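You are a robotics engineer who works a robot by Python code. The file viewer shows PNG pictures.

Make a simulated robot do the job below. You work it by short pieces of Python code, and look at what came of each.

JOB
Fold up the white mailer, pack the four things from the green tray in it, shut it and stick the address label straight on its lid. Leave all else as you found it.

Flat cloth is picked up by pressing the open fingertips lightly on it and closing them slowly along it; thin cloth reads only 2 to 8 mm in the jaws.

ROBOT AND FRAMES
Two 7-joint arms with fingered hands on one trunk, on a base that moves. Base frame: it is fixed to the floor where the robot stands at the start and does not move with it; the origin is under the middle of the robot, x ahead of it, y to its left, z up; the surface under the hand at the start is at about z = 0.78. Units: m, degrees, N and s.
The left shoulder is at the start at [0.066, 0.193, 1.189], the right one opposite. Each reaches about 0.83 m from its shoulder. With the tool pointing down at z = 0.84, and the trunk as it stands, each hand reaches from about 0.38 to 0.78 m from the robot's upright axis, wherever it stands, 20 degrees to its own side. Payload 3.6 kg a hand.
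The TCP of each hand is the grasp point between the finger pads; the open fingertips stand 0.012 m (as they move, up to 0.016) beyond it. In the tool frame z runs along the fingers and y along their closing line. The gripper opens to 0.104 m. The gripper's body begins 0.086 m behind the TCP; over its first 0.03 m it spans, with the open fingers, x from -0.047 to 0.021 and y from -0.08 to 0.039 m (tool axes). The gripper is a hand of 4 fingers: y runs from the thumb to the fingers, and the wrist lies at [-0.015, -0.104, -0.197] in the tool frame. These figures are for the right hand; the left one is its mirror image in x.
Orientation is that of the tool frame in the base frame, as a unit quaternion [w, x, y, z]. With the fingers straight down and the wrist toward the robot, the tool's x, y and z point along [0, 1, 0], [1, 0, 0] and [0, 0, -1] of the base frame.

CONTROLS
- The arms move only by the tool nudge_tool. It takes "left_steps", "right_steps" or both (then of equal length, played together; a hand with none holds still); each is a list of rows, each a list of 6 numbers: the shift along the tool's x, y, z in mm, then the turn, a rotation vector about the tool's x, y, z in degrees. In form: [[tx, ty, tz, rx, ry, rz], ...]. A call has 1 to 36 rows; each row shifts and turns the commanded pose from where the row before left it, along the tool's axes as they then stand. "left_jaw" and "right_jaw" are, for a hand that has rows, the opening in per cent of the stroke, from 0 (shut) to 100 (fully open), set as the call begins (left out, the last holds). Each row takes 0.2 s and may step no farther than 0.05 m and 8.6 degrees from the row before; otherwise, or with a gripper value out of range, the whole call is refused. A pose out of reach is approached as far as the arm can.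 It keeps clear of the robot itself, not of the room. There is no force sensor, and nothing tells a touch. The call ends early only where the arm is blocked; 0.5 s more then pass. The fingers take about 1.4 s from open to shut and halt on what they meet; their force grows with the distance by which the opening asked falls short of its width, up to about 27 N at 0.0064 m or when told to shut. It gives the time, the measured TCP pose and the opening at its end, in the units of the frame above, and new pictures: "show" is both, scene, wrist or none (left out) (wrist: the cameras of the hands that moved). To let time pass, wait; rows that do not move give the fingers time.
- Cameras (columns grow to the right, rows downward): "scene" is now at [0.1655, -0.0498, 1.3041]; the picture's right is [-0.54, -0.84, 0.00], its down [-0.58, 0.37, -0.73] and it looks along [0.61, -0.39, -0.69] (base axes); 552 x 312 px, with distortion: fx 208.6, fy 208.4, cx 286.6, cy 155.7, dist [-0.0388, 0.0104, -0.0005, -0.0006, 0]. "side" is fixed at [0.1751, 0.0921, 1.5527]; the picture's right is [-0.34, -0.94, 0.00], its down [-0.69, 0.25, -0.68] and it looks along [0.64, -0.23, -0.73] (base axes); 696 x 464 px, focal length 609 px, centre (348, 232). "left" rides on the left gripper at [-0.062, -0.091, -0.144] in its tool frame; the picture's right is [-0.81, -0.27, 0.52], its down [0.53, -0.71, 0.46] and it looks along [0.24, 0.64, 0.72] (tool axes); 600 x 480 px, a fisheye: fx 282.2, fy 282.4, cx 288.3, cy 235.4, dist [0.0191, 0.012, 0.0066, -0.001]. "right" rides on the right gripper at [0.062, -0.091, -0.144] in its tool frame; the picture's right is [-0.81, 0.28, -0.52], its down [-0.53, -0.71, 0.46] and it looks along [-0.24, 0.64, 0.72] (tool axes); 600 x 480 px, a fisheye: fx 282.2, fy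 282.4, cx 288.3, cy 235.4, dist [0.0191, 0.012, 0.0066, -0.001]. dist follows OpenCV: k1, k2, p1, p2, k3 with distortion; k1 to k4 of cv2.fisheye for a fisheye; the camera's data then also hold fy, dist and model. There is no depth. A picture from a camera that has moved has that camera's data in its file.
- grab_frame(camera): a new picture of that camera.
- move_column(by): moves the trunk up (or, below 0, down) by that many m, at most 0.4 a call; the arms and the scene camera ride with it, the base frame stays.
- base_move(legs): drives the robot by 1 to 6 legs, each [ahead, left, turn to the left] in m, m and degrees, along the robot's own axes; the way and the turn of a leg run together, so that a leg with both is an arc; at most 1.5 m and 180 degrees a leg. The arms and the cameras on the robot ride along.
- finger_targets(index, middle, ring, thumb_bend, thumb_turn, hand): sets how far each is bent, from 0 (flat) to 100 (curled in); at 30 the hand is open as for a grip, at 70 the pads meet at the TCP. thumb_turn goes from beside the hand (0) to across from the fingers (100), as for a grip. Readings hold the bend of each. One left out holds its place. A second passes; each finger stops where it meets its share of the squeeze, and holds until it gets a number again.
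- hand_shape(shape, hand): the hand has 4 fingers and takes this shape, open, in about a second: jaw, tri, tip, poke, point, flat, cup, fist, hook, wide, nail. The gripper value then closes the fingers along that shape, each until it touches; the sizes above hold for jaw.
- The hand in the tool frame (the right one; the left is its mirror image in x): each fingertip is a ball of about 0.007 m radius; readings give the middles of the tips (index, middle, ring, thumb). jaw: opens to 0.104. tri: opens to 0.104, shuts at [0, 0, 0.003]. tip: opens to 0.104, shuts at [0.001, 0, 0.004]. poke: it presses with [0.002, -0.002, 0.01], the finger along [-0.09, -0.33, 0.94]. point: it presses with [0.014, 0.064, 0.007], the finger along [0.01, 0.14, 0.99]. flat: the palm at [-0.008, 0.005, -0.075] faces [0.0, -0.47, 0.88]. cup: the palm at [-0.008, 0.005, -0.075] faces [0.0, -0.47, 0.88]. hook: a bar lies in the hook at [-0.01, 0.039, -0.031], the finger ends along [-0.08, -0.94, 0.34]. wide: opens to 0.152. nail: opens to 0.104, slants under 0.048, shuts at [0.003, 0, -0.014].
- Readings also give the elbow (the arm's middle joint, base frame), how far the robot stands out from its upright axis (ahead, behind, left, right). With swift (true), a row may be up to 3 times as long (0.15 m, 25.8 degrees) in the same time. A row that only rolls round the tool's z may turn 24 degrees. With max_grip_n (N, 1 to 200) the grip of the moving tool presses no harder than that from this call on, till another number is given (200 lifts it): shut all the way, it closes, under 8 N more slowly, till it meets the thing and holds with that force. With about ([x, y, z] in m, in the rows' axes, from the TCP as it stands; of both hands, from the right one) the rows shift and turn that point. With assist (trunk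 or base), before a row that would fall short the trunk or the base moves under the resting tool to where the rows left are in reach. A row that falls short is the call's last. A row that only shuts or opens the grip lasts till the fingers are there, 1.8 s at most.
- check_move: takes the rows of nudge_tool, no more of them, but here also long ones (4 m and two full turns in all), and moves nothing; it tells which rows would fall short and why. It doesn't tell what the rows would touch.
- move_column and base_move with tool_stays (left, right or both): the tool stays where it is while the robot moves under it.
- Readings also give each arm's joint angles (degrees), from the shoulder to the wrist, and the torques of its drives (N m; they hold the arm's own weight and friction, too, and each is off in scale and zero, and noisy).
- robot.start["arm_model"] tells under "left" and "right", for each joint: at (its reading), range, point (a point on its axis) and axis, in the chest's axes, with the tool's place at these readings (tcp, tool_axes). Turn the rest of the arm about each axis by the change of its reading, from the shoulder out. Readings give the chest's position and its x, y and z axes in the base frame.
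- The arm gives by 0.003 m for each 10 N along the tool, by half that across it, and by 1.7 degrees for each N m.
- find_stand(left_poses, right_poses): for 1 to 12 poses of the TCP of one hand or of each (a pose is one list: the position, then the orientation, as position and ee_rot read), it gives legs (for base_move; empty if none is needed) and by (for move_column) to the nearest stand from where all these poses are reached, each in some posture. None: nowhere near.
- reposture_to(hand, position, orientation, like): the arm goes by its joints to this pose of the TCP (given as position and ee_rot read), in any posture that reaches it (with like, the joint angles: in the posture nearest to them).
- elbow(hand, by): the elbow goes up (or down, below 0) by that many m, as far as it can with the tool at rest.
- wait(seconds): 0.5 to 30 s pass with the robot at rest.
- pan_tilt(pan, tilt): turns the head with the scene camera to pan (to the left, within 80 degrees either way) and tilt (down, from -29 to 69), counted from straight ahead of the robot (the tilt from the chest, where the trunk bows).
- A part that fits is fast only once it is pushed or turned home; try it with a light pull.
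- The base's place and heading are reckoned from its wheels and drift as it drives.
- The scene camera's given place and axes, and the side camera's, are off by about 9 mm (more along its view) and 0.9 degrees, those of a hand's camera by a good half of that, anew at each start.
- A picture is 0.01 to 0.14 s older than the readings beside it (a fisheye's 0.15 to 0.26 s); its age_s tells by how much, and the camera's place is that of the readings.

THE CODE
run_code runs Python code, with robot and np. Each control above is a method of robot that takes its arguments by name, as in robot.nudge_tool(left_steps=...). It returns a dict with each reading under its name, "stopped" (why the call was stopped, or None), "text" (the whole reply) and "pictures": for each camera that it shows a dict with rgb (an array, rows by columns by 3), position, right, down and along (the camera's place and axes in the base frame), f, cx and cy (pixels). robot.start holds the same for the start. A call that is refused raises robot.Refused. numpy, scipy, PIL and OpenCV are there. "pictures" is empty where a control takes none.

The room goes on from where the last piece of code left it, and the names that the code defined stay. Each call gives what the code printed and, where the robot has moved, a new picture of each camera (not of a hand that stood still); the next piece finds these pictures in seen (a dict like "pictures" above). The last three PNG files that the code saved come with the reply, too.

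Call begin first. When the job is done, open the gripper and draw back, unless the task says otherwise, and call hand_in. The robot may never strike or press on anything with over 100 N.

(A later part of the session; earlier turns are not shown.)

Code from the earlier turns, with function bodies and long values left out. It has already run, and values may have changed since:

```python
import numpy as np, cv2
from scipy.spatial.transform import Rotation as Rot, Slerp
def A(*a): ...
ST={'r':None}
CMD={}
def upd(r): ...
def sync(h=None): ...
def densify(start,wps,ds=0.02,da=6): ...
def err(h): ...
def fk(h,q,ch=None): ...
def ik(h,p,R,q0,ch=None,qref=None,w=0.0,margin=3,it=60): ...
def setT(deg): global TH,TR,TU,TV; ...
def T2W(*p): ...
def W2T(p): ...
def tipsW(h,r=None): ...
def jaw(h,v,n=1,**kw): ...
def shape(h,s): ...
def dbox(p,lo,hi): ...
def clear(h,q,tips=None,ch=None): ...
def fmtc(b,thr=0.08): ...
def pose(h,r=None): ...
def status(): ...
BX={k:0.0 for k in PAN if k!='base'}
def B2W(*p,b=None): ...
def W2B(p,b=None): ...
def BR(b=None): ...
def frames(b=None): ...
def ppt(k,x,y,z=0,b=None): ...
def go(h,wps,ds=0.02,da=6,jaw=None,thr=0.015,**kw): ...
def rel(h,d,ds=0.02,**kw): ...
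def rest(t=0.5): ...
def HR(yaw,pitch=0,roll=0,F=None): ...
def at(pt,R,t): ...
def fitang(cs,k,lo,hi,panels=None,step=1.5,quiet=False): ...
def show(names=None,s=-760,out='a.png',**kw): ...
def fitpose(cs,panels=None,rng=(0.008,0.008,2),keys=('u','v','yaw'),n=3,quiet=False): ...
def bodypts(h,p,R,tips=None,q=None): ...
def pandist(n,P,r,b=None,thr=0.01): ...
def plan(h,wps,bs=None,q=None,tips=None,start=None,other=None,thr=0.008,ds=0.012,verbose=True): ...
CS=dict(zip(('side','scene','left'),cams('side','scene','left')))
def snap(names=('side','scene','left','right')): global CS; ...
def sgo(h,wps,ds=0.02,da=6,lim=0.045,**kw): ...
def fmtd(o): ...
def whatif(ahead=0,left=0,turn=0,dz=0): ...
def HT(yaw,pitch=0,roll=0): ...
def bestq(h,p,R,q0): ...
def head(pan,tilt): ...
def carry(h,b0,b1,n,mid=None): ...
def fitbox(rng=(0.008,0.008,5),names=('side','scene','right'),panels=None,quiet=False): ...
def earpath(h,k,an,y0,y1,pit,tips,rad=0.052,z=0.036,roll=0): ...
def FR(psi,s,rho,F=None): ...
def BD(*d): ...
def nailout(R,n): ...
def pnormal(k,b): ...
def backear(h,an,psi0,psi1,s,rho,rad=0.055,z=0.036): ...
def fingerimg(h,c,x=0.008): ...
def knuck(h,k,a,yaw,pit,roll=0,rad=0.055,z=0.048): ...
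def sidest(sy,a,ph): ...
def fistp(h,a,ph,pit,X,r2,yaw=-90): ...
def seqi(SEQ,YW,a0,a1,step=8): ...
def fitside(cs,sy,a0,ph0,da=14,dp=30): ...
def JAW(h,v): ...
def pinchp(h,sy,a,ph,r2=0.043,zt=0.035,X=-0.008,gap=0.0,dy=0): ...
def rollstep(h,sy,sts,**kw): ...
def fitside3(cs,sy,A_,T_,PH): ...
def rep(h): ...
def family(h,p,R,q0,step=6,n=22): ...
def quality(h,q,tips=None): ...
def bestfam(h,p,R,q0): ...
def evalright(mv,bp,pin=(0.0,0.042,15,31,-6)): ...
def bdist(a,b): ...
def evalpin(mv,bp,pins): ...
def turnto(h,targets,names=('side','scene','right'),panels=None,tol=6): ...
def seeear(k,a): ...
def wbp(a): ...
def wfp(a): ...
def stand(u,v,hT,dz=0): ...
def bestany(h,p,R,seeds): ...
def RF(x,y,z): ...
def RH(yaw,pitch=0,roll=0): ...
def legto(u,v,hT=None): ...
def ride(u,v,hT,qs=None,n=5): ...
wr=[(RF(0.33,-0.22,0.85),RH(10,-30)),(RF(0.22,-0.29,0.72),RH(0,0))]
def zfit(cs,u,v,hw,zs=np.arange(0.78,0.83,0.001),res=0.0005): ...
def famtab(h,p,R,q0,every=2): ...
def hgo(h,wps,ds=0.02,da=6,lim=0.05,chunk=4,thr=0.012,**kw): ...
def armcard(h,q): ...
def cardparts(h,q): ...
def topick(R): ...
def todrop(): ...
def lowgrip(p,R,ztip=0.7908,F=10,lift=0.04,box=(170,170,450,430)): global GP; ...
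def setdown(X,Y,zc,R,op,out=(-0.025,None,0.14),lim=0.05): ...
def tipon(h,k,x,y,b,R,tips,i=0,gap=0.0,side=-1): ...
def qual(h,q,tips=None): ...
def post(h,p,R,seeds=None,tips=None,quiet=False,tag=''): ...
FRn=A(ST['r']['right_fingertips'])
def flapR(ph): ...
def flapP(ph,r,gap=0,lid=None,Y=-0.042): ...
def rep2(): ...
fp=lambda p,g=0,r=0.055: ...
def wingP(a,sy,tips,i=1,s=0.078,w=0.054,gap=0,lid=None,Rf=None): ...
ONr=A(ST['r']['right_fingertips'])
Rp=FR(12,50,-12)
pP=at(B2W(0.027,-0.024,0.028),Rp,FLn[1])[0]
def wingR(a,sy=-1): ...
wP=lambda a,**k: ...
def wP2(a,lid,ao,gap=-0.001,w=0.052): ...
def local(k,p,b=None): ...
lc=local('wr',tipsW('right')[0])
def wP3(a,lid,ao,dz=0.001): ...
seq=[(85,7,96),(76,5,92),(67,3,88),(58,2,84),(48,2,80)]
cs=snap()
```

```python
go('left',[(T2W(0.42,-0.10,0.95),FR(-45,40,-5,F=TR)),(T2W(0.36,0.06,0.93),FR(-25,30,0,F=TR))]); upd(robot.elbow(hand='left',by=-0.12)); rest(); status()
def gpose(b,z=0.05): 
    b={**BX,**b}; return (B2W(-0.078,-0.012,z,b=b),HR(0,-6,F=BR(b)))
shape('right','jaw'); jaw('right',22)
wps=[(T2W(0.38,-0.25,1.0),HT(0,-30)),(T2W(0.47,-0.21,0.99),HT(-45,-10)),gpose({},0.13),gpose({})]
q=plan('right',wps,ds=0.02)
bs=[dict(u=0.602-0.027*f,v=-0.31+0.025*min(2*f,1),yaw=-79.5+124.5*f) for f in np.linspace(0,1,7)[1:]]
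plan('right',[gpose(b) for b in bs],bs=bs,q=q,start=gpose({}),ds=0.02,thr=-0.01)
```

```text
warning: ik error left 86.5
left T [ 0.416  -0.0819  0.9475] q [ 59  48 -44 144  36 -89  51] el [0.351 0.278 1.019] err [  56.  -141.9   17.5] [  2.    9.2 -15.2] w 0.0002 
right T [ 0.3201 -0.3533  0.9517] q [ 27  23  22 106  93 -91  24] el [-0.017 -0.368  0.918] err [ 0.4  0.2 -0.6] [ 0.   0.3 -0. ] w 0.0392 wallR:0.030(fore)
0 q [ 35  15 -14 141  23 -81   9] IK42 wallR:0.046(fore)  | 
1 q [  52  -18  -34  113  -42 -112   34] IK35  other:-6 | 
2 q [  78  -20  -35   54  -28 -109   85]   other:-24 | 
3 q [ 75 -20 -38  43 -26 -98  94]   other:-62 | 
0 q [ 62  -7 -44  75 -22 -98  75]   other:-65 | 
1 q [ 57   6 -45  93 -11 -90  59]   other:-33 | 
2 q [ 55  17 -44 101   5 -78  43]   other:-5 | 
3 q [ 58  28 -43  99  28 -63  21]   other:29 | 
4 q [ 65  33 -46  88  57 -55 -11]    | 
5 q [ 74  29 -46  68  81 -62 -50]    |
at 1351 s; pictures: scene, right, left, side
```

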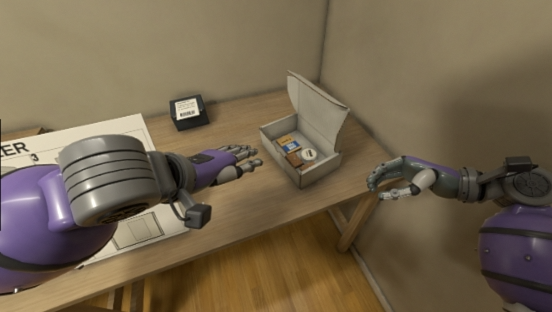

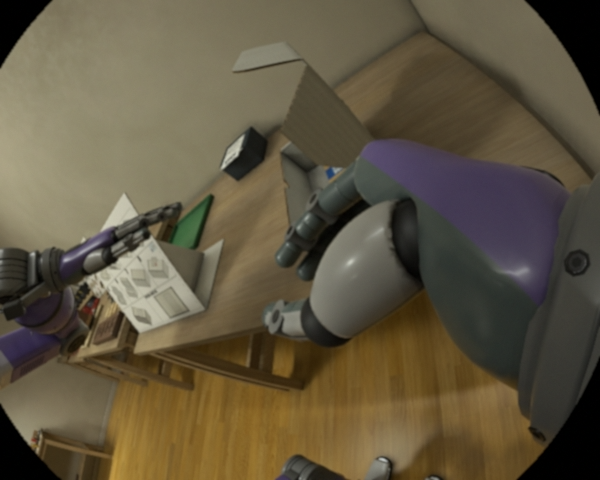

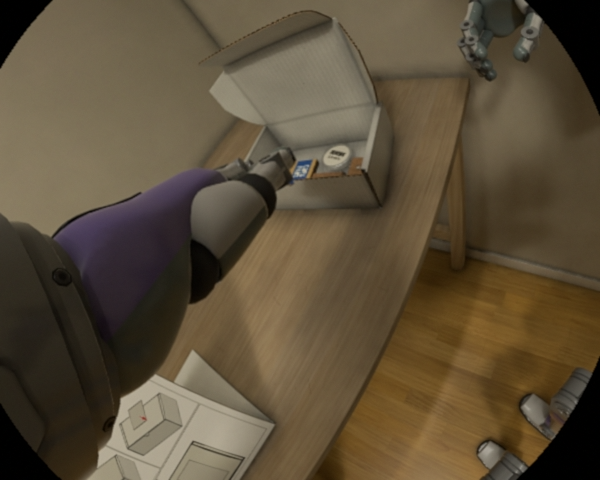

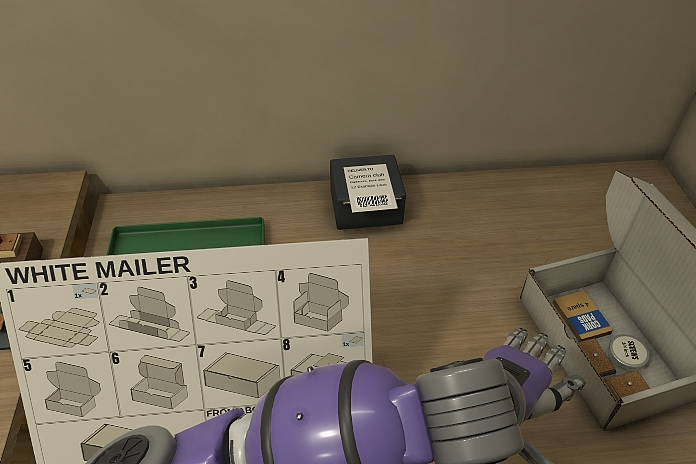

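```python
sync()
def gate(h,ps,thr=0.015):
    q=A(ST['r'][h+'_joint angles']); tips=ST['r'][h+'_fingertips']; worst={}; em=0
    for pp,RR in ps:
        q,e,pts=ik(h,pp,RR,q,it=14,margin=1); em=max(em,e)
        for k,v in clear(h,q,tips).items():
            if k not in worst or v[0]<worst[k][0]: worst[k]=v
    bad={k:v for k,v in worst.items() if v[0]<(thr if k!='table' else 0.004)}
    if bad: raise RuntimeError('gate %s %s'%(h,fmtc(worst)))
    if em>5: raise RuntimeError('gate %s ik error %.1f q %s'%(h,em,q.round()))
    return worst
def gposeL(b,z=0.05): 
    b={**BX,**b}; return (B2W(-0.078,0.012,z,b=b),HR(0,-6,F=BR(b)))
wps=[(T2W(0.52,-0.16,0.95),HT(-70,-8)),gposeL({},0.12),gposeL({})]
q=plan('left',wps,ds=0.02,tips=JAW('left',22))
bs=[dict(u=0.602-0.027*f,v=-0.31+0.03*min(2*f,1),yaw=-79.5+124.5*f) for f in np.linspace(0,1,7)[1:]]
plan('left',[gposeL(b) for b in bs],bs=bs,q=q,start=gposeL({}),ds=0.02,thr=-0.01,tips=JAW('left',2))
```

```text
0 q [ 73  40 -47 111  60 -66   5]    | 
1 q [ 83  22 -52  72  70 -61 -26]  card:0.016(fore)  | 
2 q [ 78  19 -53  64  71 -54 -33]  card:0.007(fore)  | 
0 q [ 70  24 -54  85  42 -55  10]  card:0.012(fore)  | 
1 q [ 64  19 -53  95  16 -69  38]  card:0.045(fore)  | 
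2 q [ 61   9 -54  94  -2 -85  57]    | 
3 q [ 63  -4 -54  81 -14 -96  73]   other:29 | 
4 q [  69  -19  -50   57  -21 -102   90]   other:19 | 
5 q [ 93 -20 -90  39  36 -99 126] IK23  other:16 |
at 1351 s; pictures: none, as the robot has not moved
```

```python
for h,g in (('left',gposeL),('right',gpose)):
    for z in (0.12,0.05): post(h,*g({},z),tag='z%.2f'%z)
p,R=gposeL({}); q,e=bestq('left',p,R,A(78,19,-53,64,71,-54,-33))
for qq in family('left',p,R,q)[::3]: print('   ',np.round(qq).astype(int),'el',W2T(fk('left',qq)[2][3]).round(3),round(armcard('left',qq),3))
```

```text
z0.12 left [ 69  -3  -6  72  34 -86 -45] marg 20 clr 0.066 el [0.35 0.02 0.99] 
z0.05 left [ 65  -7   1  64  29 -79 -55] marg 16 clr 0.066 el [0.33 0.01 0.98] 
z0.12 right [ 108   -8 -103   53   55  -99  122] marg 15 clr 0.133 el [ 0.31 -0.28  1.15] 
z0.05 right [ 91 -11 -82  43  25 -98 113] marg 12 clr 0.125 el [ 0.29 -0.25  1.08] 
    [ 78  19 -53  64  71 -54 -33] el [0.401 0.112 1.028] 0.007
    [ 73  15 -41  64  62 -60 -36] el [0.386 0.097 1.008] 0.015
    [ 69  10 -29  64  53 -66 -41] el [0.369 0.078 0.992] 0.026
    [ 66   3 -17  64  44 -72 -46] el [0.353 0.053 0.981] 0.041
    [ 65  -3  -6  64  35 -77 -52] el [0.338 0.027 0.977] 0.057
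    [ 65 -10   6  64  25 -80 -58] el [ 0.325 -0.001  0.98 ] 0.071
    [ 67 -16  17  64  15 -83 -65] el [ 0.314 -0.028  0.989] 0.082
    [ 82  22 -61  64  77 -50 -32] el [0.411 0.119 1.043] 0.004
    [ 88  24 -74  64  86 -43 -30] el [0.423 0.124 1.067] 0.002
    [ 94  25 -86  64  95 -37 -30] el [0.433 0.125 1.092] 0.002
    [100  25 -98  64 106 -31 -32] el [0.441 0.121 1.115] 0.005
    [ 105   24 -109   64  118  -26  -36] el [0.446 0.114 1.137] 0.01
    [ 110   22 -118   64  131  -22  -43] el [0.448 0.106 1.154] 0.016
    [ 113   20 -125   64  144  -20  -51] el [0.449 0.097 1.168] 0.021
at 1351 s; pictures: none, as the robot has not moved
```

```python
shape('left','jaw'); jaw('left',40)
wl=[(T2W(0.44,-0.04,0.91),HT(-30,-25)),(T2W(0.39,0.14,0.87),HT(-15,-25)),(T2W(0.33,0.30,0.80),HT(-10,-25))]
plan('left',wl,ds=0.02); go('left',wl); rest()
wr=[(T2W(0.42,-0.27,0.94),HT(5,-25)),(T2W(0.48,-0.22,0.94),HT(-25,-10))]
plan('right',wr,ds=0.02); sgo('right',wr,lim=0.03); rest(); status()
upd(robot.elbow(hand='right',by=0.12)); status()
q=plan('right',[(T2W(0.53,-0.21,0.93),HT(-55,-8)),gpose({},0.115),gpose({})],ds=0.02)
```

```text
0 q [ 31  59 -44 141 -13 -58  69] IK32   | 
1 q [-15  96 -41 141 -61 -73 132] IK38 card:0.030(tip)  | 
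2 q [-24  97 -57 122 -72 -85 158] IK17   | 
Traceback (most recent call last):
  File "code211", line 3, in <module>
    plan('left',wl,ds=0.02); go('left',wl); rest()
                             ~~^^^^^^^^^^^
  File "code209", line 10, in gate
    if em>5: raise RuntimeError('gate %s ik error %.1f q %s'%(h,em,q.round()))
             ^^^^^^^^^^^^^^^^^^^^^^^^^^^^^^^^^^^^^^^^^^^^^^^^^^^^^^^^^^^^^^^^^
RuntimeError: gate left ik error 30.3 q [-20.  96. -60. 122. -73. -84. 158.]
at 1354 s; pictures: scene, left, side
```

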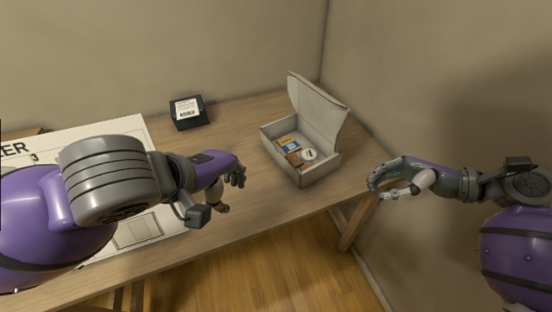

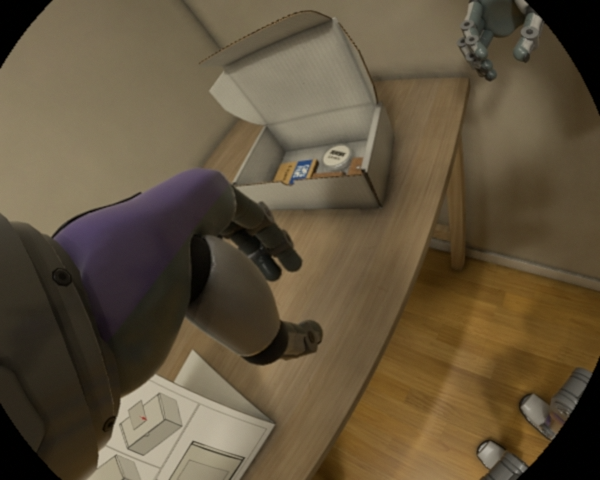

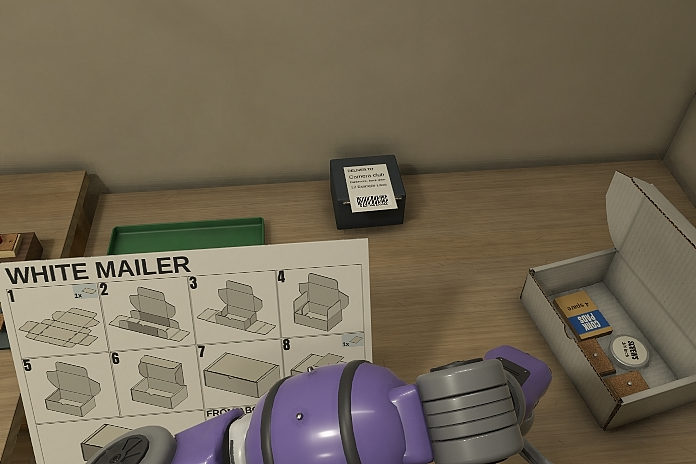

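```python
src='''
def jpath(h,qs,q0=None,step=5.0):
    q0=A(ST['r'][h+'_joint angles']) if q0 is None else q0; Q=[]; qa=q0
    for q1 in qs:
        q1=A(q1); n=int(np.ceil(np.abs(q1-qa).max()/step)); Q+=[qa+(q1-qa)*i/n for i in range(1,n+1)]; qa=q1
    p0,R0_,_,_=fk(h,q0); dp=CMD[h][0]-p0; dR=Rot.from_matrix(CMD[h][1]@R0_.T).as_rotvec(); out=[]
    for i,q in enumerate(Q):
        f=1-(i+1)/len(Q); p,R,_,_=fk(h,q); out.append((p+dp*f,Rot.from_rotvec(dR*f).as_matrix()@R))
    return out
def pathrep(h,ps,tips=None,thr=0.03):
    q=A(ST['r'][h+'_joint angles']); tips=ST['r'][h+'_fingertips'] if tips is None else tips; worst={}; pd={}; od=1; em=0
    oh='left' if h=='right' else 'right'; other=bodypts(oh,*pose(oh),None,ST['r'][oh+'_joint angles'])
    for pp,RR in ps:
        q,e,_=ik(h,pp,RR,q,it=14); em=max(em,e)
        for k,v in clear(h,q,tips).items():
            if k not in worst or v[0]<worst[k][0]: worst[k]=v
        n,P,r=bodypts(h,pp,RR,tips,q)
        for k,v in pandist(n,P,r,None,thr).items(): pd[k]=min(pd.get(k,1),v)
        od=min(od,(np.linalg.norm(P[:,None]-other[1][None],axis=2)-r[:,None]-other[2][None]).min())
    print(h,'end',W2T(ps[-1][0]).round(3),q.round().astype(int),'IK%.0f'%em,fmtc(worst,0.06),'other %.3f'%od,'|',fmtd(pd))
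    return min([od]+list(pd.values())+[v[0] for v in worst.values()]+[0.05-em/100])
def jgo(h,qs,mn=0.02,end=None,**kw):
    ps=jpath(h,qs)
    if end is not None: ps.append(end)
    m=pathrep(h,ps)
    if m<mn: raise RuntimeError('jgo clearance %.3f'%m)
    r=go(h,ps,ds=0.04,da=8,**kw); rest(); e=err(h)
    if np.abs(e[0]).max()>5 or np.abs(e[1]).max()>1.5: print('jgo: offset',e,'-> sync'); sync(h)
    return r
'''
open('lib23.py','w').write(src); exec(src)
for q1 in ((-20,30,0,114,5,-31,28),(-10,25,0,115,5,-50,28)):
    pathrep('left',jpath('left',[q1]))
    pathrep('left',jpath('left',[(25,35,-15,135,15,-85,40),q1]))
```

```text
left end [0.345 0.152 0.65 ] [-10  58 -28 114 -24 -37  84] IK3 card:0.010(palm) table:-0.035(palm) other 0.243 | ring_tip/table:-122 middle/table:-118 ring/table:-114 middle_tip/table:-106 index_tip/table:-105 index/table:-103 thumb_tip/table:-45 palm/table:-27
left end [0.345 0.152 0.65 ] [ -3  63 -40 114 -28 -40  94] IK5 card:-0.000(palm) table:-0.034(palm) other 0.252 | ring_tip/table:-124 middle/table:-120 ring/table:-116 middle_tip/table:-111 index_tip/table:-111 index/table:-105 thumb_tip/table:-57 palm/table:-30
left end [0.375 0.139 0.655] [  7  60 -39 115  -6 -51  80] IK2 card:-0.007(palm) table:-0.035(palm) other 0.245 | index_tip/table:-139 middle_tip/table:-138 ring_tip/table:-134 middle/table:-133 index/table:-132 ring/table:-127 thumb_tip/table:-62 palm/table:-56
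left end [0.375 0.139 0.655] [ 10  62 -45 115  -7 -51  84] IK5 card:-0.008(palm) table:-0.035(palm) other 0.252 | index_tip/table:-139 middle_tip/table:-138 ring_tip/table:-134 middle/table:-133 index/table:-132 ring/table:-127 palm/table:-56 thumb_tip/table:-49
at 1354 s; pictures: none, as the robot has not moved
```

```python
qa=post('left',T2W(0.37,0.10,0.82),HT(-35,8),seeds=[A(30,50,-40,125,20,-60,50)])
q,e=bestq('left',T2W(0.37,0.08,0.84),HT(-40,8),A(59,48,-44,140,36,-89,51)); print(q.round(),e)
wl=[(T2W(0.40,-0.05,0.86),HT(-45,8)),(T2W(0.35,0.10,0.82),HT(-35,8)),(T2W(0.26,0.28,0.76),HT(-20,0))]
plan('left',wl,ds=0.02)
pathrep('left',densify(CMD['left'],wl))
```

```text
left unreachable 7
[ 28.  85. -41. 141.  36. -49.  50.] 14.989184375287936
0 q [ 53  51 -51 137  35 -83  43] IK5   | 
1 q [ 27  89 -51 141  22 -44  64] IK18   | 
2 q [ 16  99 -92 128 -66 -54 144] IK18   | 
left end [0.26 0.28 0.76] [ 17  99 -92 128 -66 -54 144] IK18 card:0.053(tip) other 0.249 |
at 1354 s; pictures: none, as the robot has not moved
```

```python
wl=[(T2W(0.40,-0.08,0.86),HT(-50,5)),(T2W(0.32,-0.04,0.79),HT(-45,5)),(T2W(0.28,0.08,0.72),HT(-40,0)),(T2W(0.24,0.27,0.68),HT(-20,-5))]
plan('left',wl,ds=0.02,thr=-1)
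ps=densify(CMD['left'],wl); q=A(ST['r']['left_joint angles']); w=1
for pp,RR in ps:
    q,e,_=ik('left',pp,RR,q,it=14); n,P,r=bodypts('left',pp,RR,None,q); T=W2T(P); w=min(w,min(dbox(t,(0.40,-0.6,0.0),(1.02,2,0.78))-rr for t,rr in zip(T,r)))
print('table clearance',w)
if w>0.02: go('left',wl); rest(); status()
```

```text
0 q [ 55  47 -53 135  33 -80  39] IK4   | 
1 q [ 36  52 -60 141   9 -74  50]    | 
2 q [  9  71 -59 133 -27 -47  79]    | 
3 q [-15  80 -60 111 -72 -56 143]    | 
table clearance 0.026488023093032276
left T [0.2381 0.2726 0.68  ] q [-17  80 -58 111 -73 -56 144] el [0.209 0.425 1.129] err [-1.9  2.6 -0. ] [-0.1  0.1 -0.3] w 0.0425 
right T [ 0.3201 -0.3533  0.9517] q [ 27  23  21 106  93 -91  24] el [-0.017 -0.368  0.918] err [0. 0. 0.] [0. 0. 0.] w 0.0211 wallR:0.031(fore)
at 1360 s; pictures: scene, left, side
```

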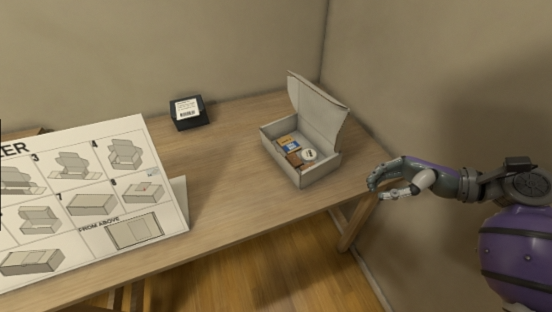

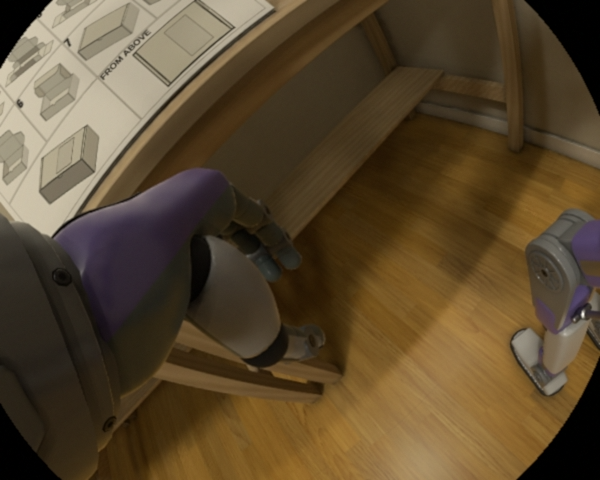

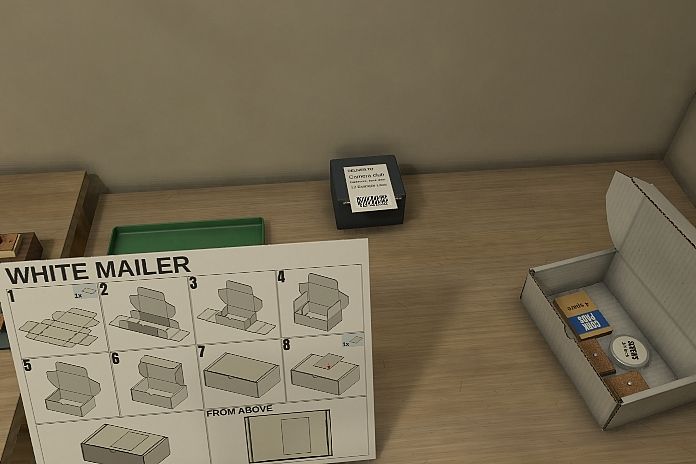

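```python
wr=[(T2W(0.42,-0.25,0.93),HT(10,-30)),(T2W(0.48,-0.19,0.92),HT(-20,-10))]
plan('right',wr,ds=0.02); 
m=pathrep('right',densify(CMD['right'],wr)); assert m>0.02
sgo('right',wr,lim=0.03); rest(); status()
upd(robot.elbow(hand='right',by=0.12)); status()
q=plan('right',[(T2W(0.53,-0.19,0.915),HT(-55,-8)),gpose({},0.115),gpose({})],ds=0.02,thr=0.03)
```

```text
0 q [ 23  13 -13 134  24 -62  -7]  wallR:0.044(fore)  | 
1 q [ 37 -17 -27 116 -28 -89  15]    | 
right end [ 0.48 -0.19  0.92] [ 37 -17 -27 116 -28 -89  15] IK0 wallR:0.044(fore) other 0.334 | 
left T [0.2371 0.2721 0.68  ] q [-17  80 -58 111 -73 -56 144] el [0.209 0.425 1.129] err [-2.9  2.1 -0. ] [-0.1  0.1 -0.4] w 0.0425 
right T [ 0.4807 -0.189   0.9179] q [ 48  -2 -39 115 -16 -96  33] el [ 0.138 -0.26   0.92 ] err [ 0.7  1.  -2.1] [-0.3 -0.   0.4] w 0.0211 
left T [0.2372 0.2722 0.6799] q [-17  80 -58 111 -73 -56 144] el [0.209 0.425 1.129] err [-2.8  2.2 -0.1] [-0.1  0.2 -0.4] w 0.0425 
right T [ 0.4803 -0.189   0.9183] q [ 82  21 -75 116  14 -97  77] el [ 0.208 -0.402  1.033] err [ 0.3  1.  -1.7] [-0.3 -0.2  0.2] w 0.0211 
0 q [  90    3  -79   87   20 -112  102]    | 
1 q [  93   -8  -74   53   21 -108  109]    | 
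2 q [ 89 -12 -77  43  19 -99 111]    | thumb_tip/f:9 index_tip/f:11 middle_tip/f:12 ring_tip/f:13 index/f:15 thumb/f:18 ring/f:18 middle/f:19
at 1367 s; pictures: scene, right, side
```

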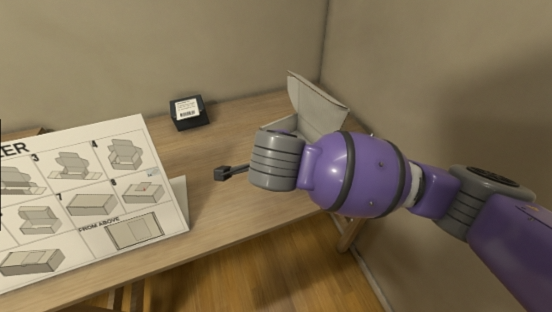

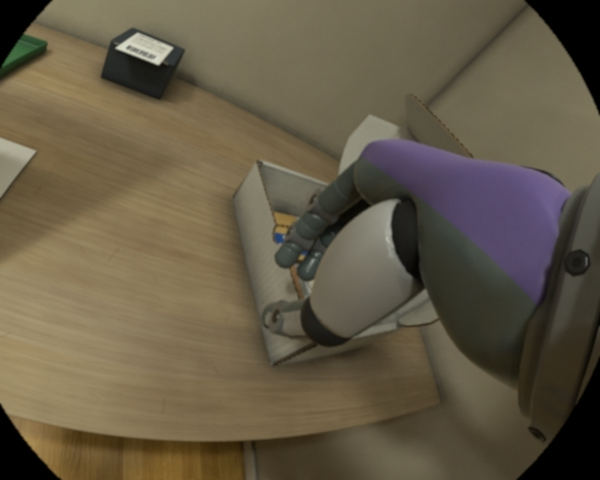

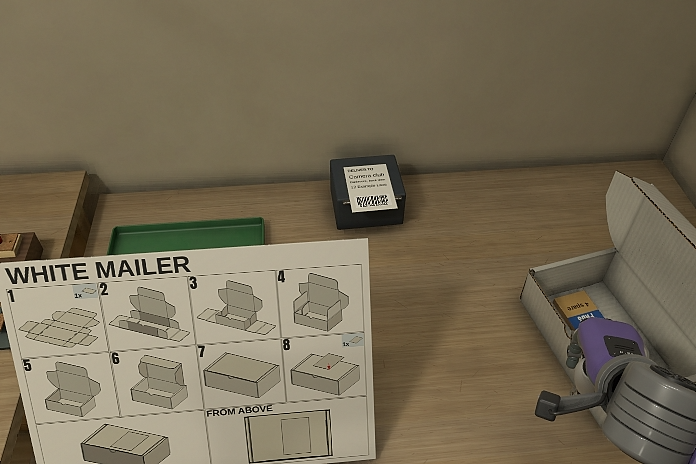

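```python
wr=[(T2W(0.53,-0.185,0.89),HT(-55,-10)),(gpose({},0.10)[0]+BD(-0.015,0,0),gpose({})[1]),gpose({},0.098)]
plan('right',wr,ds=0.02,thr=0.02)
go('right',wr); rest(); status()
cs=snap(('side','scene','right')); fitpose([CS['side'],CS['right']],['base','f','b','sl','sr','il','ir'],rng=None); show(s=-600,pts=tipsW('right')); print(W2B(tipsW('right')).round(4))
```

```text
0 q [  81    0  -73   85    5 -112   95]    | 
1 q [  87  -12  -64   51    7 -109  105]    | index_tip/f:16 middle_tip/f:16
2 q [  87  -11  -64   51    7 -108  104]    | thumb_tip/f:17
left T [0.2372 0.272  0.6801] q [-17  80 -58 111 -73 -56 144] el [0.209 0.425 1.129] err [-2.8  2.   0.1] [-0.   0.2 -0.5] w 0.0425 
right T [ 0.5757 -0.2363  0.8804] q [  95   -8  -82   51   28 -105  113] el [ 0.295 -0.268  1.098] err [-0.3 -1.  -0.6] [0.  0.  0.2] w 0.0211 
pose {'u': 0.6005, 'v': -0.3091, 'yaw': -78.63}
[[-0.058  -0.004   0.0949]
 [-0.057  -0.0219  0.0949]
 [-0.0568 -0.0361  0.0995]
 [-0.0962 -0.0095  0.0922]]
at 1370 s; pictures: scene, right, side, a.png
```

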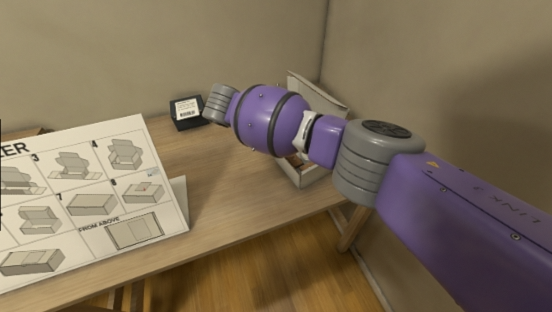

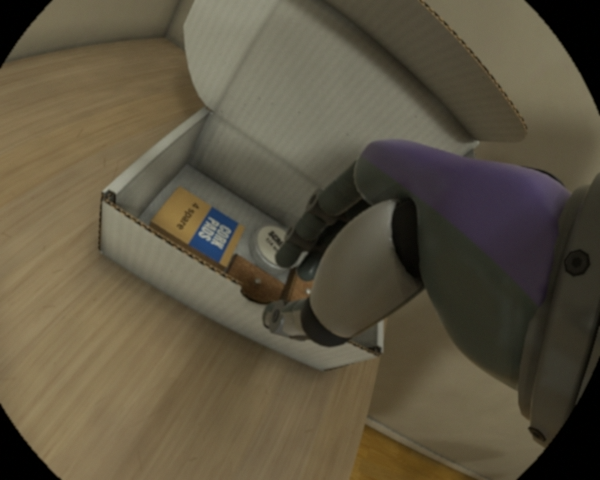

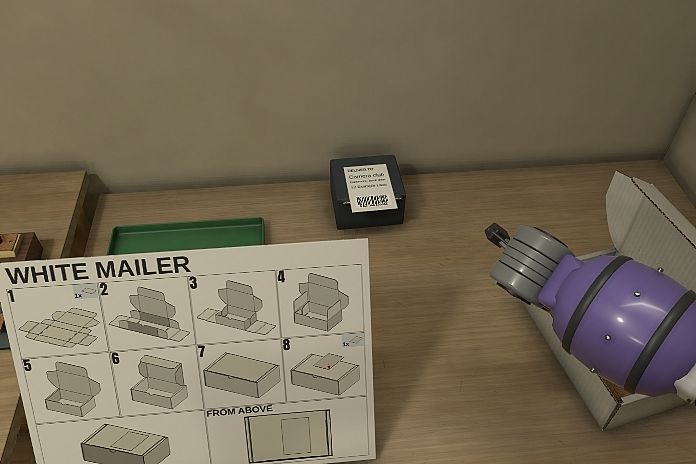

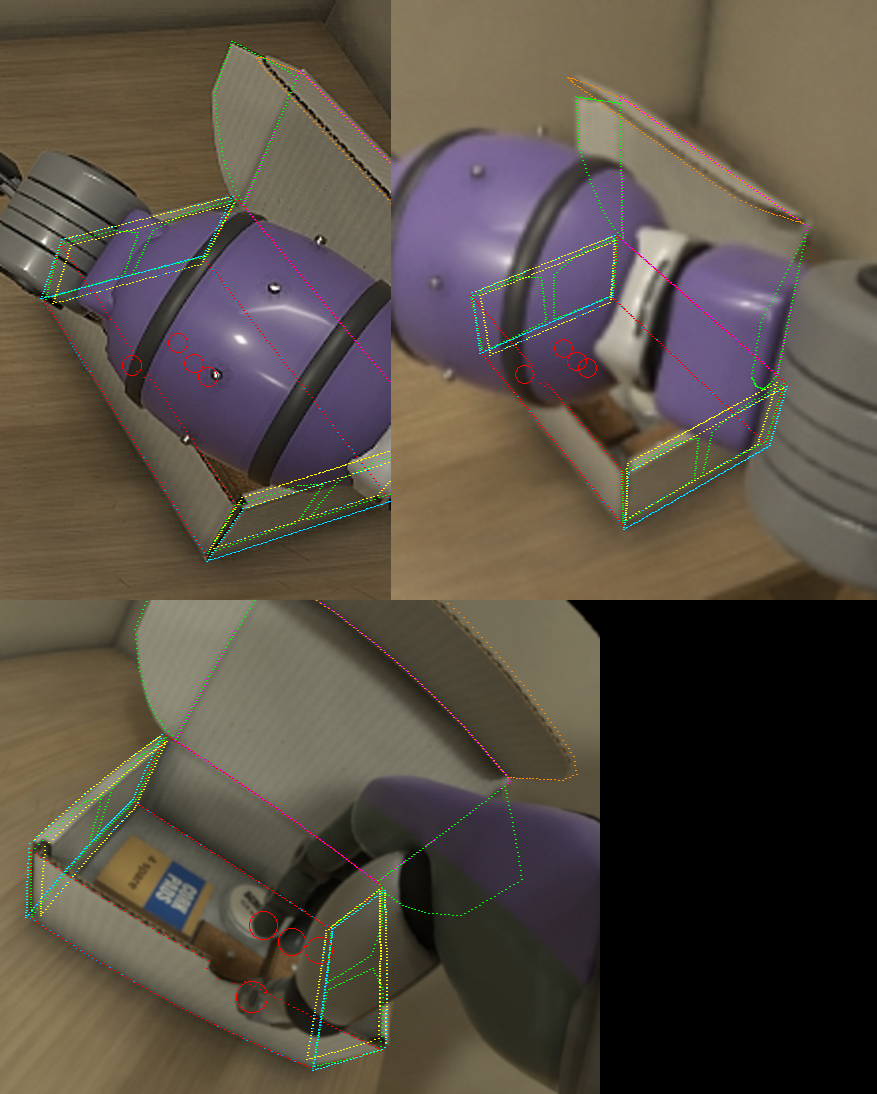

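```python
BODY=['base','f','b','sl','sr','il','ir']
def carry2(h,u,v,yaw,ds=0.008,da=3):
    b0=dict(BX); pB=W2B(CMD[h][0]); RB=BR().T@CMD[h][1]
    n=int(max(2,abs(yaw-b0['yaw'])/da,np.hypot(u-b0['u'],v-b0['v'])/ds)); ps=[]
    for f in np.linspace(0,1,n+1)[1:]:
        b={**b0,'u':b0['u']+(u-b0['u'])*f,'v':b0['v']+(v-b0['v'])*f,'yaw':b0['yaw']+(yaw-b0['yaw'])*f}; ps.append((B2W(*pB,b=b),BR(b)@RB))
    r=go(h,ps,ds=0.03,da=8); BX.update(u=u,v=v,yaw=yaw); rest(); return r
def fitall(names=('side','scene','right'),rng=(0.006,0.006,6),panels=None):
    cs=snap(names); fitpose(cs,panels or BODY+['lid','wl','flap'],rng=rng,n=3); return cs
BX.update(u=0.6012,v=-0.3095,yaw=-79.2)
go('right',[gpose({},0.047)],ds=0.012); jaw('right',0,max_grip_n=22); rest(); print(ST['r']['right_width'],err('right'))
carry2('right',0.595,-0.297,-50); print(err('right'))
cs=fitall(rng=(0.008,0.008,8)); show(s=-600); status()
```

```text
0.0 (array([-1.3431,  0.3308, -0.4   ]), array([ 0.0333, -0.0603,  0.4817]))
(array([1.0979, 0.4031, 0.5   ]), array([-0.3153, -0.136 , -0.0493]))
pose {'u': 0.581, 'v': -0.3065, 'yaw': -62.29}
left T [0.2371 0.2721 0.68  ] q [-17  80 -58 111 -73 -56 144] el [0.209 0.425 1.129] err [-2.9  2.1 -0. ] [-0.   0.1 -0.4] w 0.0425 
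right T [ 0.5366 -0.2443  0.8305] q [ 93  12 -94  84  27 -92 107] el [ 0.256 -0.37   1.077] err [1.  0.7 0.5] [-0.3 -0.2 -0. ] w 0.0
at 1376 s; pictures: scene, right, side, a.png
```

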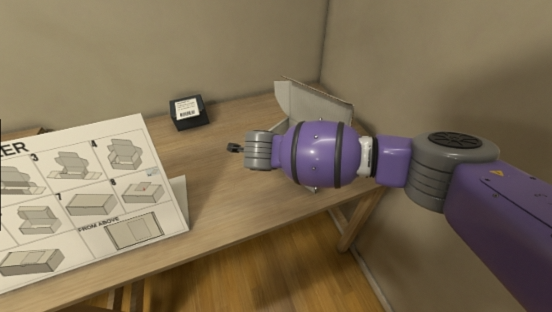

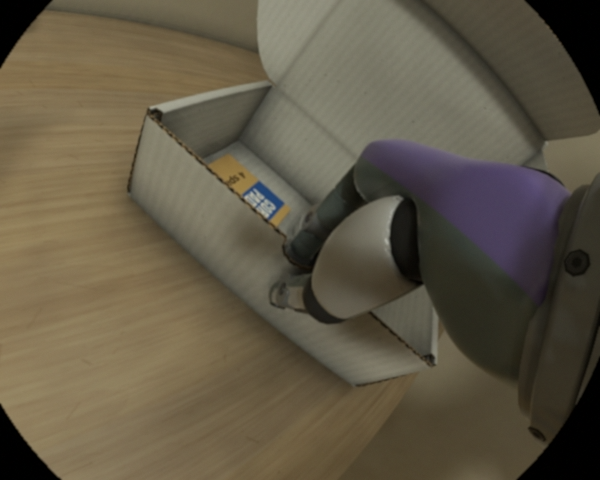

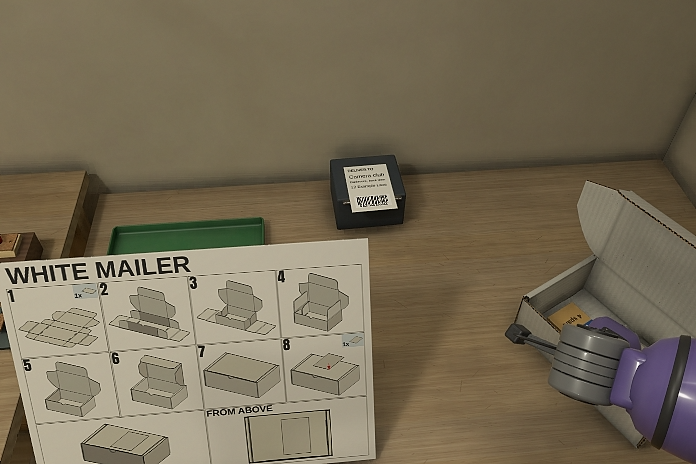

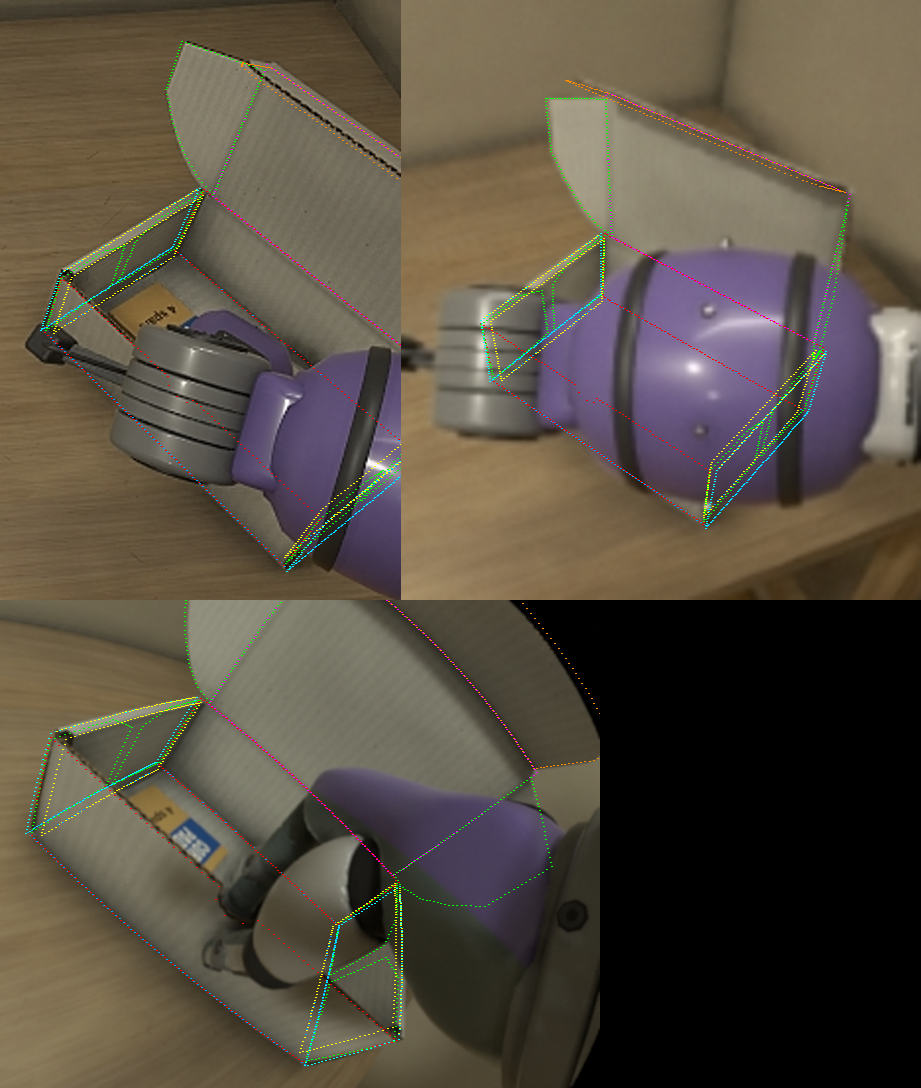

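```python
for (u,v,y) in ((0.588,-0.295,-35),(0.585,-0.285,-8),(0.58,-0.28,18)):
    carry2('right',u,v,y); cs=fitall(rng=(0.008,0.008,7))
    lag=np.degrees(np.arctan2(*( (BR().T@CMD['right'][1])[[1,0],1])))
    print('lag %.1f'%lag,W2B(pose('right')[0]).round(3),np.round(ST['r']['right_joint angles']))
    if abs(BX['yaw']-y)>9 or lag>24: break
show(s=-600); status()
```

```text
pose {'u': 0.5816, 'v': -0.2945, 'yaw': -40.17}
lag 17.5 [-0.068 -0.013  0.047] [ 95.  26. -98.  97.  24. -71.  90.]
pose {'u': 0.5937, 'v': -0.2762, 'yaw': 0.14}
lag 9.3 [-0.08  -0.013  0.047] [ 103.   37. -107.   96.   37.  -36.   59.]
pose {'u': 0.58, 'v': -0.285, 'yaw': 17.34}
lag 10.0 [-0.075 -0.011  0.048] [ 121.   32. -136.   88.   79.   -5.   20.]
left T [0.2373 0.2721 0.68  ] q [-17  80 -58 111 -73 -56 144] el [0.21  0.423 1.131] err [-2.7  2.1 -0. ] [-0.   0.1 -0.4] w 0.0425 
right T [ 0.5121 -0.3178  0.8315] q [ 121   32 -136   88   79   -5   20] el [ 0.203 -0.47   1.204] err [ 3.1 -0.6  1.5] [-0.  -0.   0.2] w 0.0
at 1384 s; pictures: scene, right, side, a.png
```

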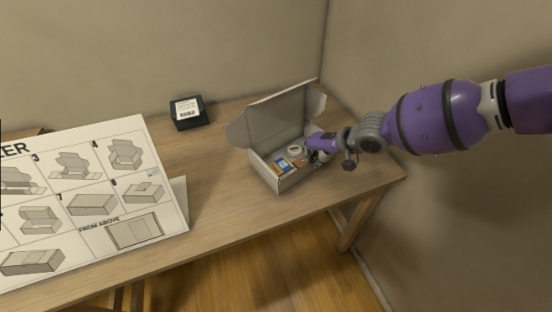

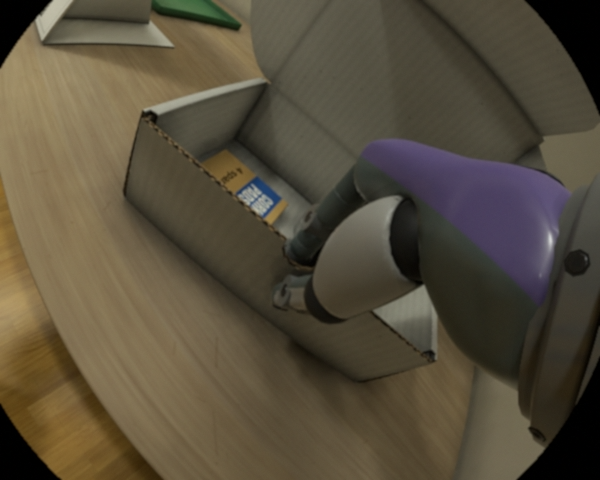

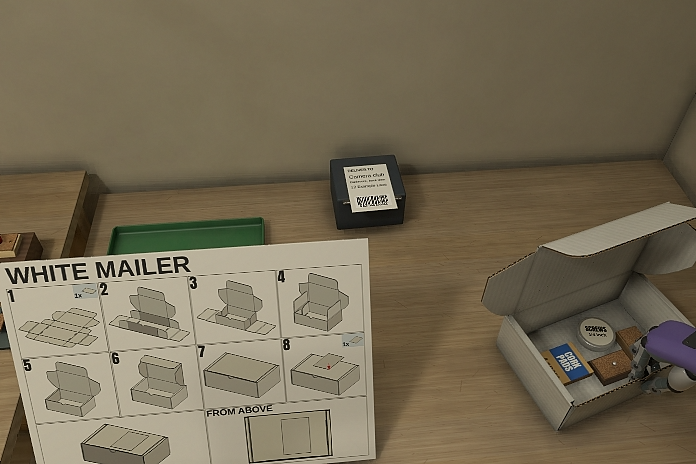

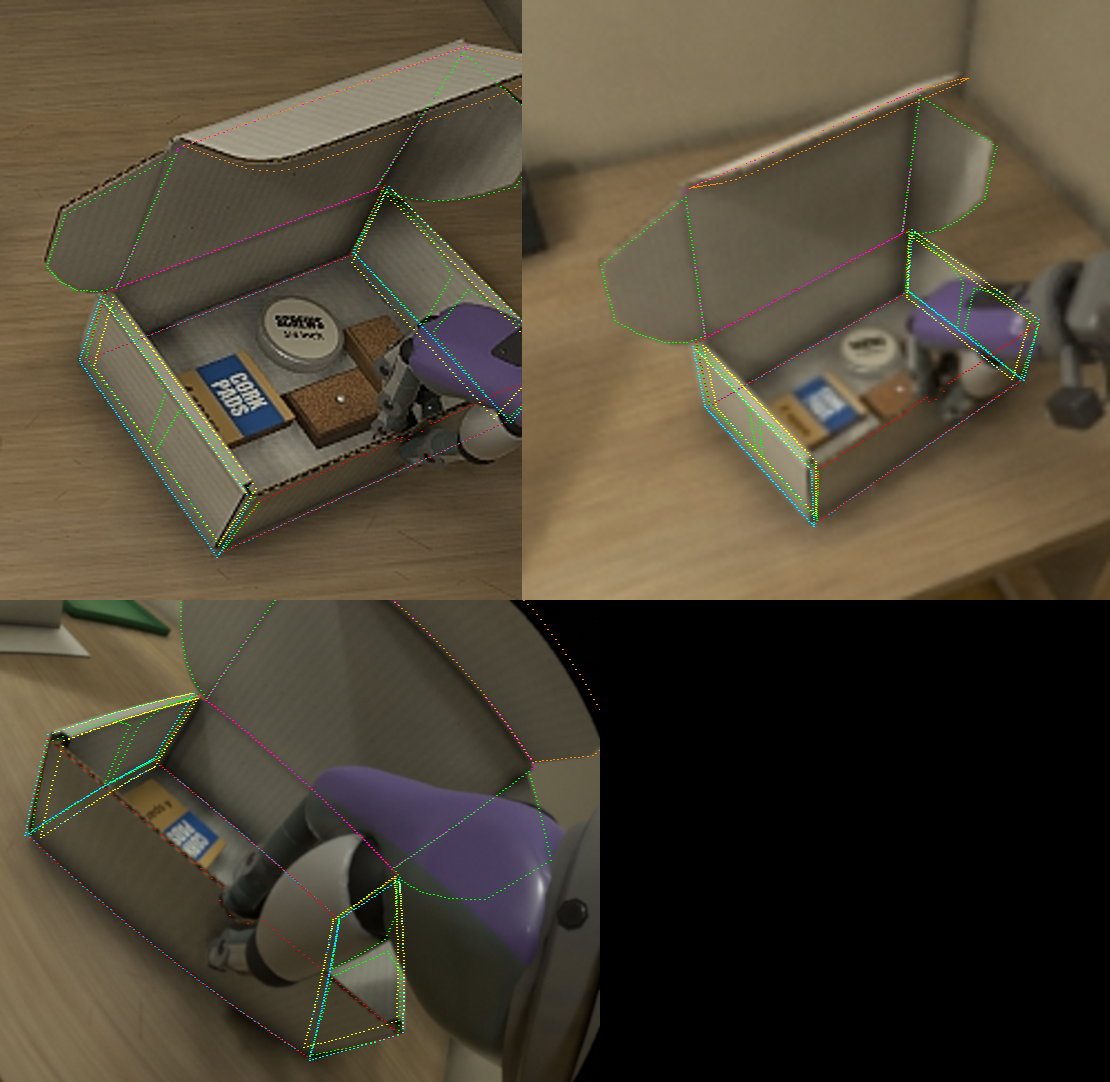

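```python
upd(robot.elbow(hand='right',by=-0.12)); print(np.round(ST['r']['right_joint angles']))
B17=dict(BX); ONl=ONr*A(-1,1,1)
for yaw,u,v in ((17,0.58,-0.285),(32,0.575,-0.28),(46,0.575,-0.28)):
  for st in ((0.0116,-0.03,-21.2,0),(-0.02,-0.13,-8,0)):
    BX.update(u=u,v=v,yaw=yaw); stand(*st); print('== yaw',yaw,st)
    for a in (0,95): 
        post('left',*wingP(a,1,ONl,0,s=0.075,w=0.056,Rf=lambda a,sy:FR(-sy*(96+0.17*a),25,-sy*85)),tag='wing%d'%a,seeds=[A(50,30,-40,90,60,-70,0),A(60,20,-50,80,-50,-20,60)])
    post('right',*at(B2W(0.027,-0.024,0.028),FR(-12,50,12),FRn[1]),tag='pin')
whatif(); BX.update(B17)
```

```text
[ 87.  42. -82.  88.  70. -36.  -2.]
== yaw 17 (0.0116, -0.03, -21.2, 0)
wing0 left [ 72  63 -64  93 137 -43   9] marg 27 clr -0.035 el [0.35 0.33 1.09] card:-0.035(fore)
wing95 left [ 82  53 -73  85 139 -54   3] marg 25 clr -0.043 el [0.39 0.28 1.09] card:-0.043(fore)
pin right [ 52   3 -17  88  17 -84   4] marg 26 clr 0.230 el [ 0.15 -0.3   0.93] 
== yaw 17 (-0.02, -0.13, -8, 0)
wing0 left [ 61  27 -11  68  93 -90  13] marg 25 clr -0.035 el [0.27 0.16 0.99] card:-0.035(fore)
wing95 left [ 71  28 -34  62 107 -90   5] marg 25 clr -0.043 el [0.3  0.15 1.02] card:-0.043(fore)
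pin right [ 48   3 -16  94  10 -86  16] marg 26 clr 0.194 el [ 0.16 -0.36  0.92] 
== yaw 32 (0.0116, -0.03, -21.2, 0)
wing0 left [ 81  74 -87 119 118  -7  36] marg 25 clr 0.033 el [0.33 0.36 1.14] card:0.033(palm)
wing95 left [ 89  62 -91 109 137 -20  15] marg 27 clr 0.032 el [0.38 0.32 1.12] card:0.032(fore)
pin right [ 62  18 -34  83  42 -76   1] marg 39 clr 0.170 el [ 0.16 -0.38  0.97] 
== yaw 32 (-0.02, -0.13, -8, 0)
wing0 left [ 80  65 -78 102 139 -30  11] marg 25 clr 0.033 el [0.24 0.3  1.11] card:0.033(palm)
wing95 left [ 84  54 -80  93 138 -43   7] marg 26 clr 0.032 el [0.28 0.26 1.09] card:0.032(fore)
pin right [ 50   5 -12  92  19 -87  -2] marg 28 clr 0.181 el [ 0.17 -0.37  0.93] 
== yaw 46 (0.0116, -0.03, -21.2, 0)
wing0 left [ 15 -13  15 136  44 -85  40] marg 8 clr 0.090 el [0.09 0.08 0.89] 
wing95 left [ 75  60 -81 124  33 -17 118] marg 20 clr 0.096 el [0.36 0.31 1.08] 
pin right [ 91  32 -83  74  82 -51  -6] marg 55 clr 0.097 el [ 0.19 -0.46  1.08] 
== yaw 46 (-0.02, -0.13, -8, 0)
wing0 left [ 78  70 -85 123  47  -9 107] marg 21 clr 0.090 el [0.22 0.32 1.12] 
wing95 left [ 93  58 -98 113 125 -12  29] marg 31 clr 0.106 el [0.28 0.27 1.12] 
pin right [ 62  25 -36  85  48 -74  -1] marg 41 clr 0.081 el [ 0.19 -0.47  0.98]
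at 1386 s; pictures: scene, side
```

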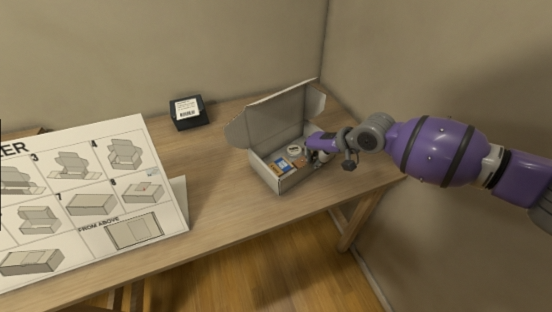

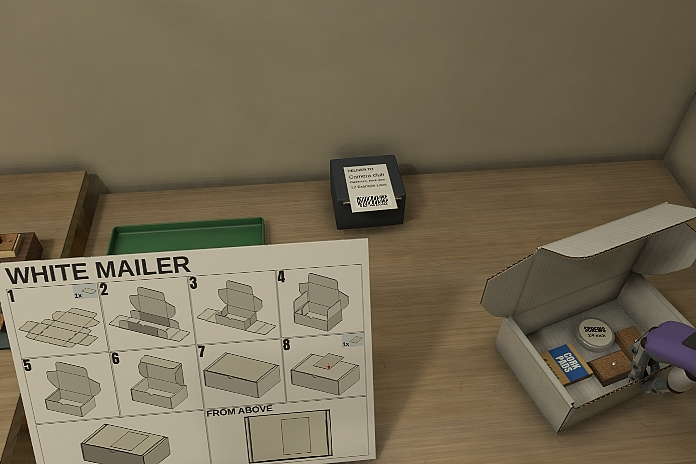

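```python
carry2('right',0.572,-0.288,38.5); cs=fitall(rng=(0.005,0.005,4)); status()
jaw('right',25,max_grip_n=200); rest()
go('right',[(CMD['right'][0]+A(0,0,0.06),None)],ds=0.012); rest()
cs=fitall(rng=(0.005,0.005,4)); fitang(cs,'lid',-2,14,panels=['lid','wl']); fitang(cs,'flap',42,66); fitang(cs,'wr',50,75); show(s=-600)
```

```text
pose {'u': 0.5769, 'v': -0.2867, 'yaw': 37.63}
left T [0.2371 0.2721 0.68  ] q [-17  80 -58 111 -73 -56 144] el [0.209 0.426 1.13 ] err [-2.9  2.1 -0. ] [ 0.   0.1 -0.4] w 0.0425 
right T [ 0.5185 -0.3445  0.8293] q [ 87  36 -74  69 103 -49 -54] el [ 0.167 -0.471  1.076] err [ 1.2 -0.8 -0.7] [-0.  -0.   0.1] w 0.0 wallR:0.073(fore)
pose {'u': 0.5769, 'v': -0.2867, 'yaw': 37.84}
lid 4.5 peaks [(4, 322), (13, 179)] median 197
flap 55.0 peaks [(56, 323), (44, 201)] median 207
wr 74.0 peaks [(72, 52)] median 36
at 1393 s; pictures: scene, right, side, a.png
```

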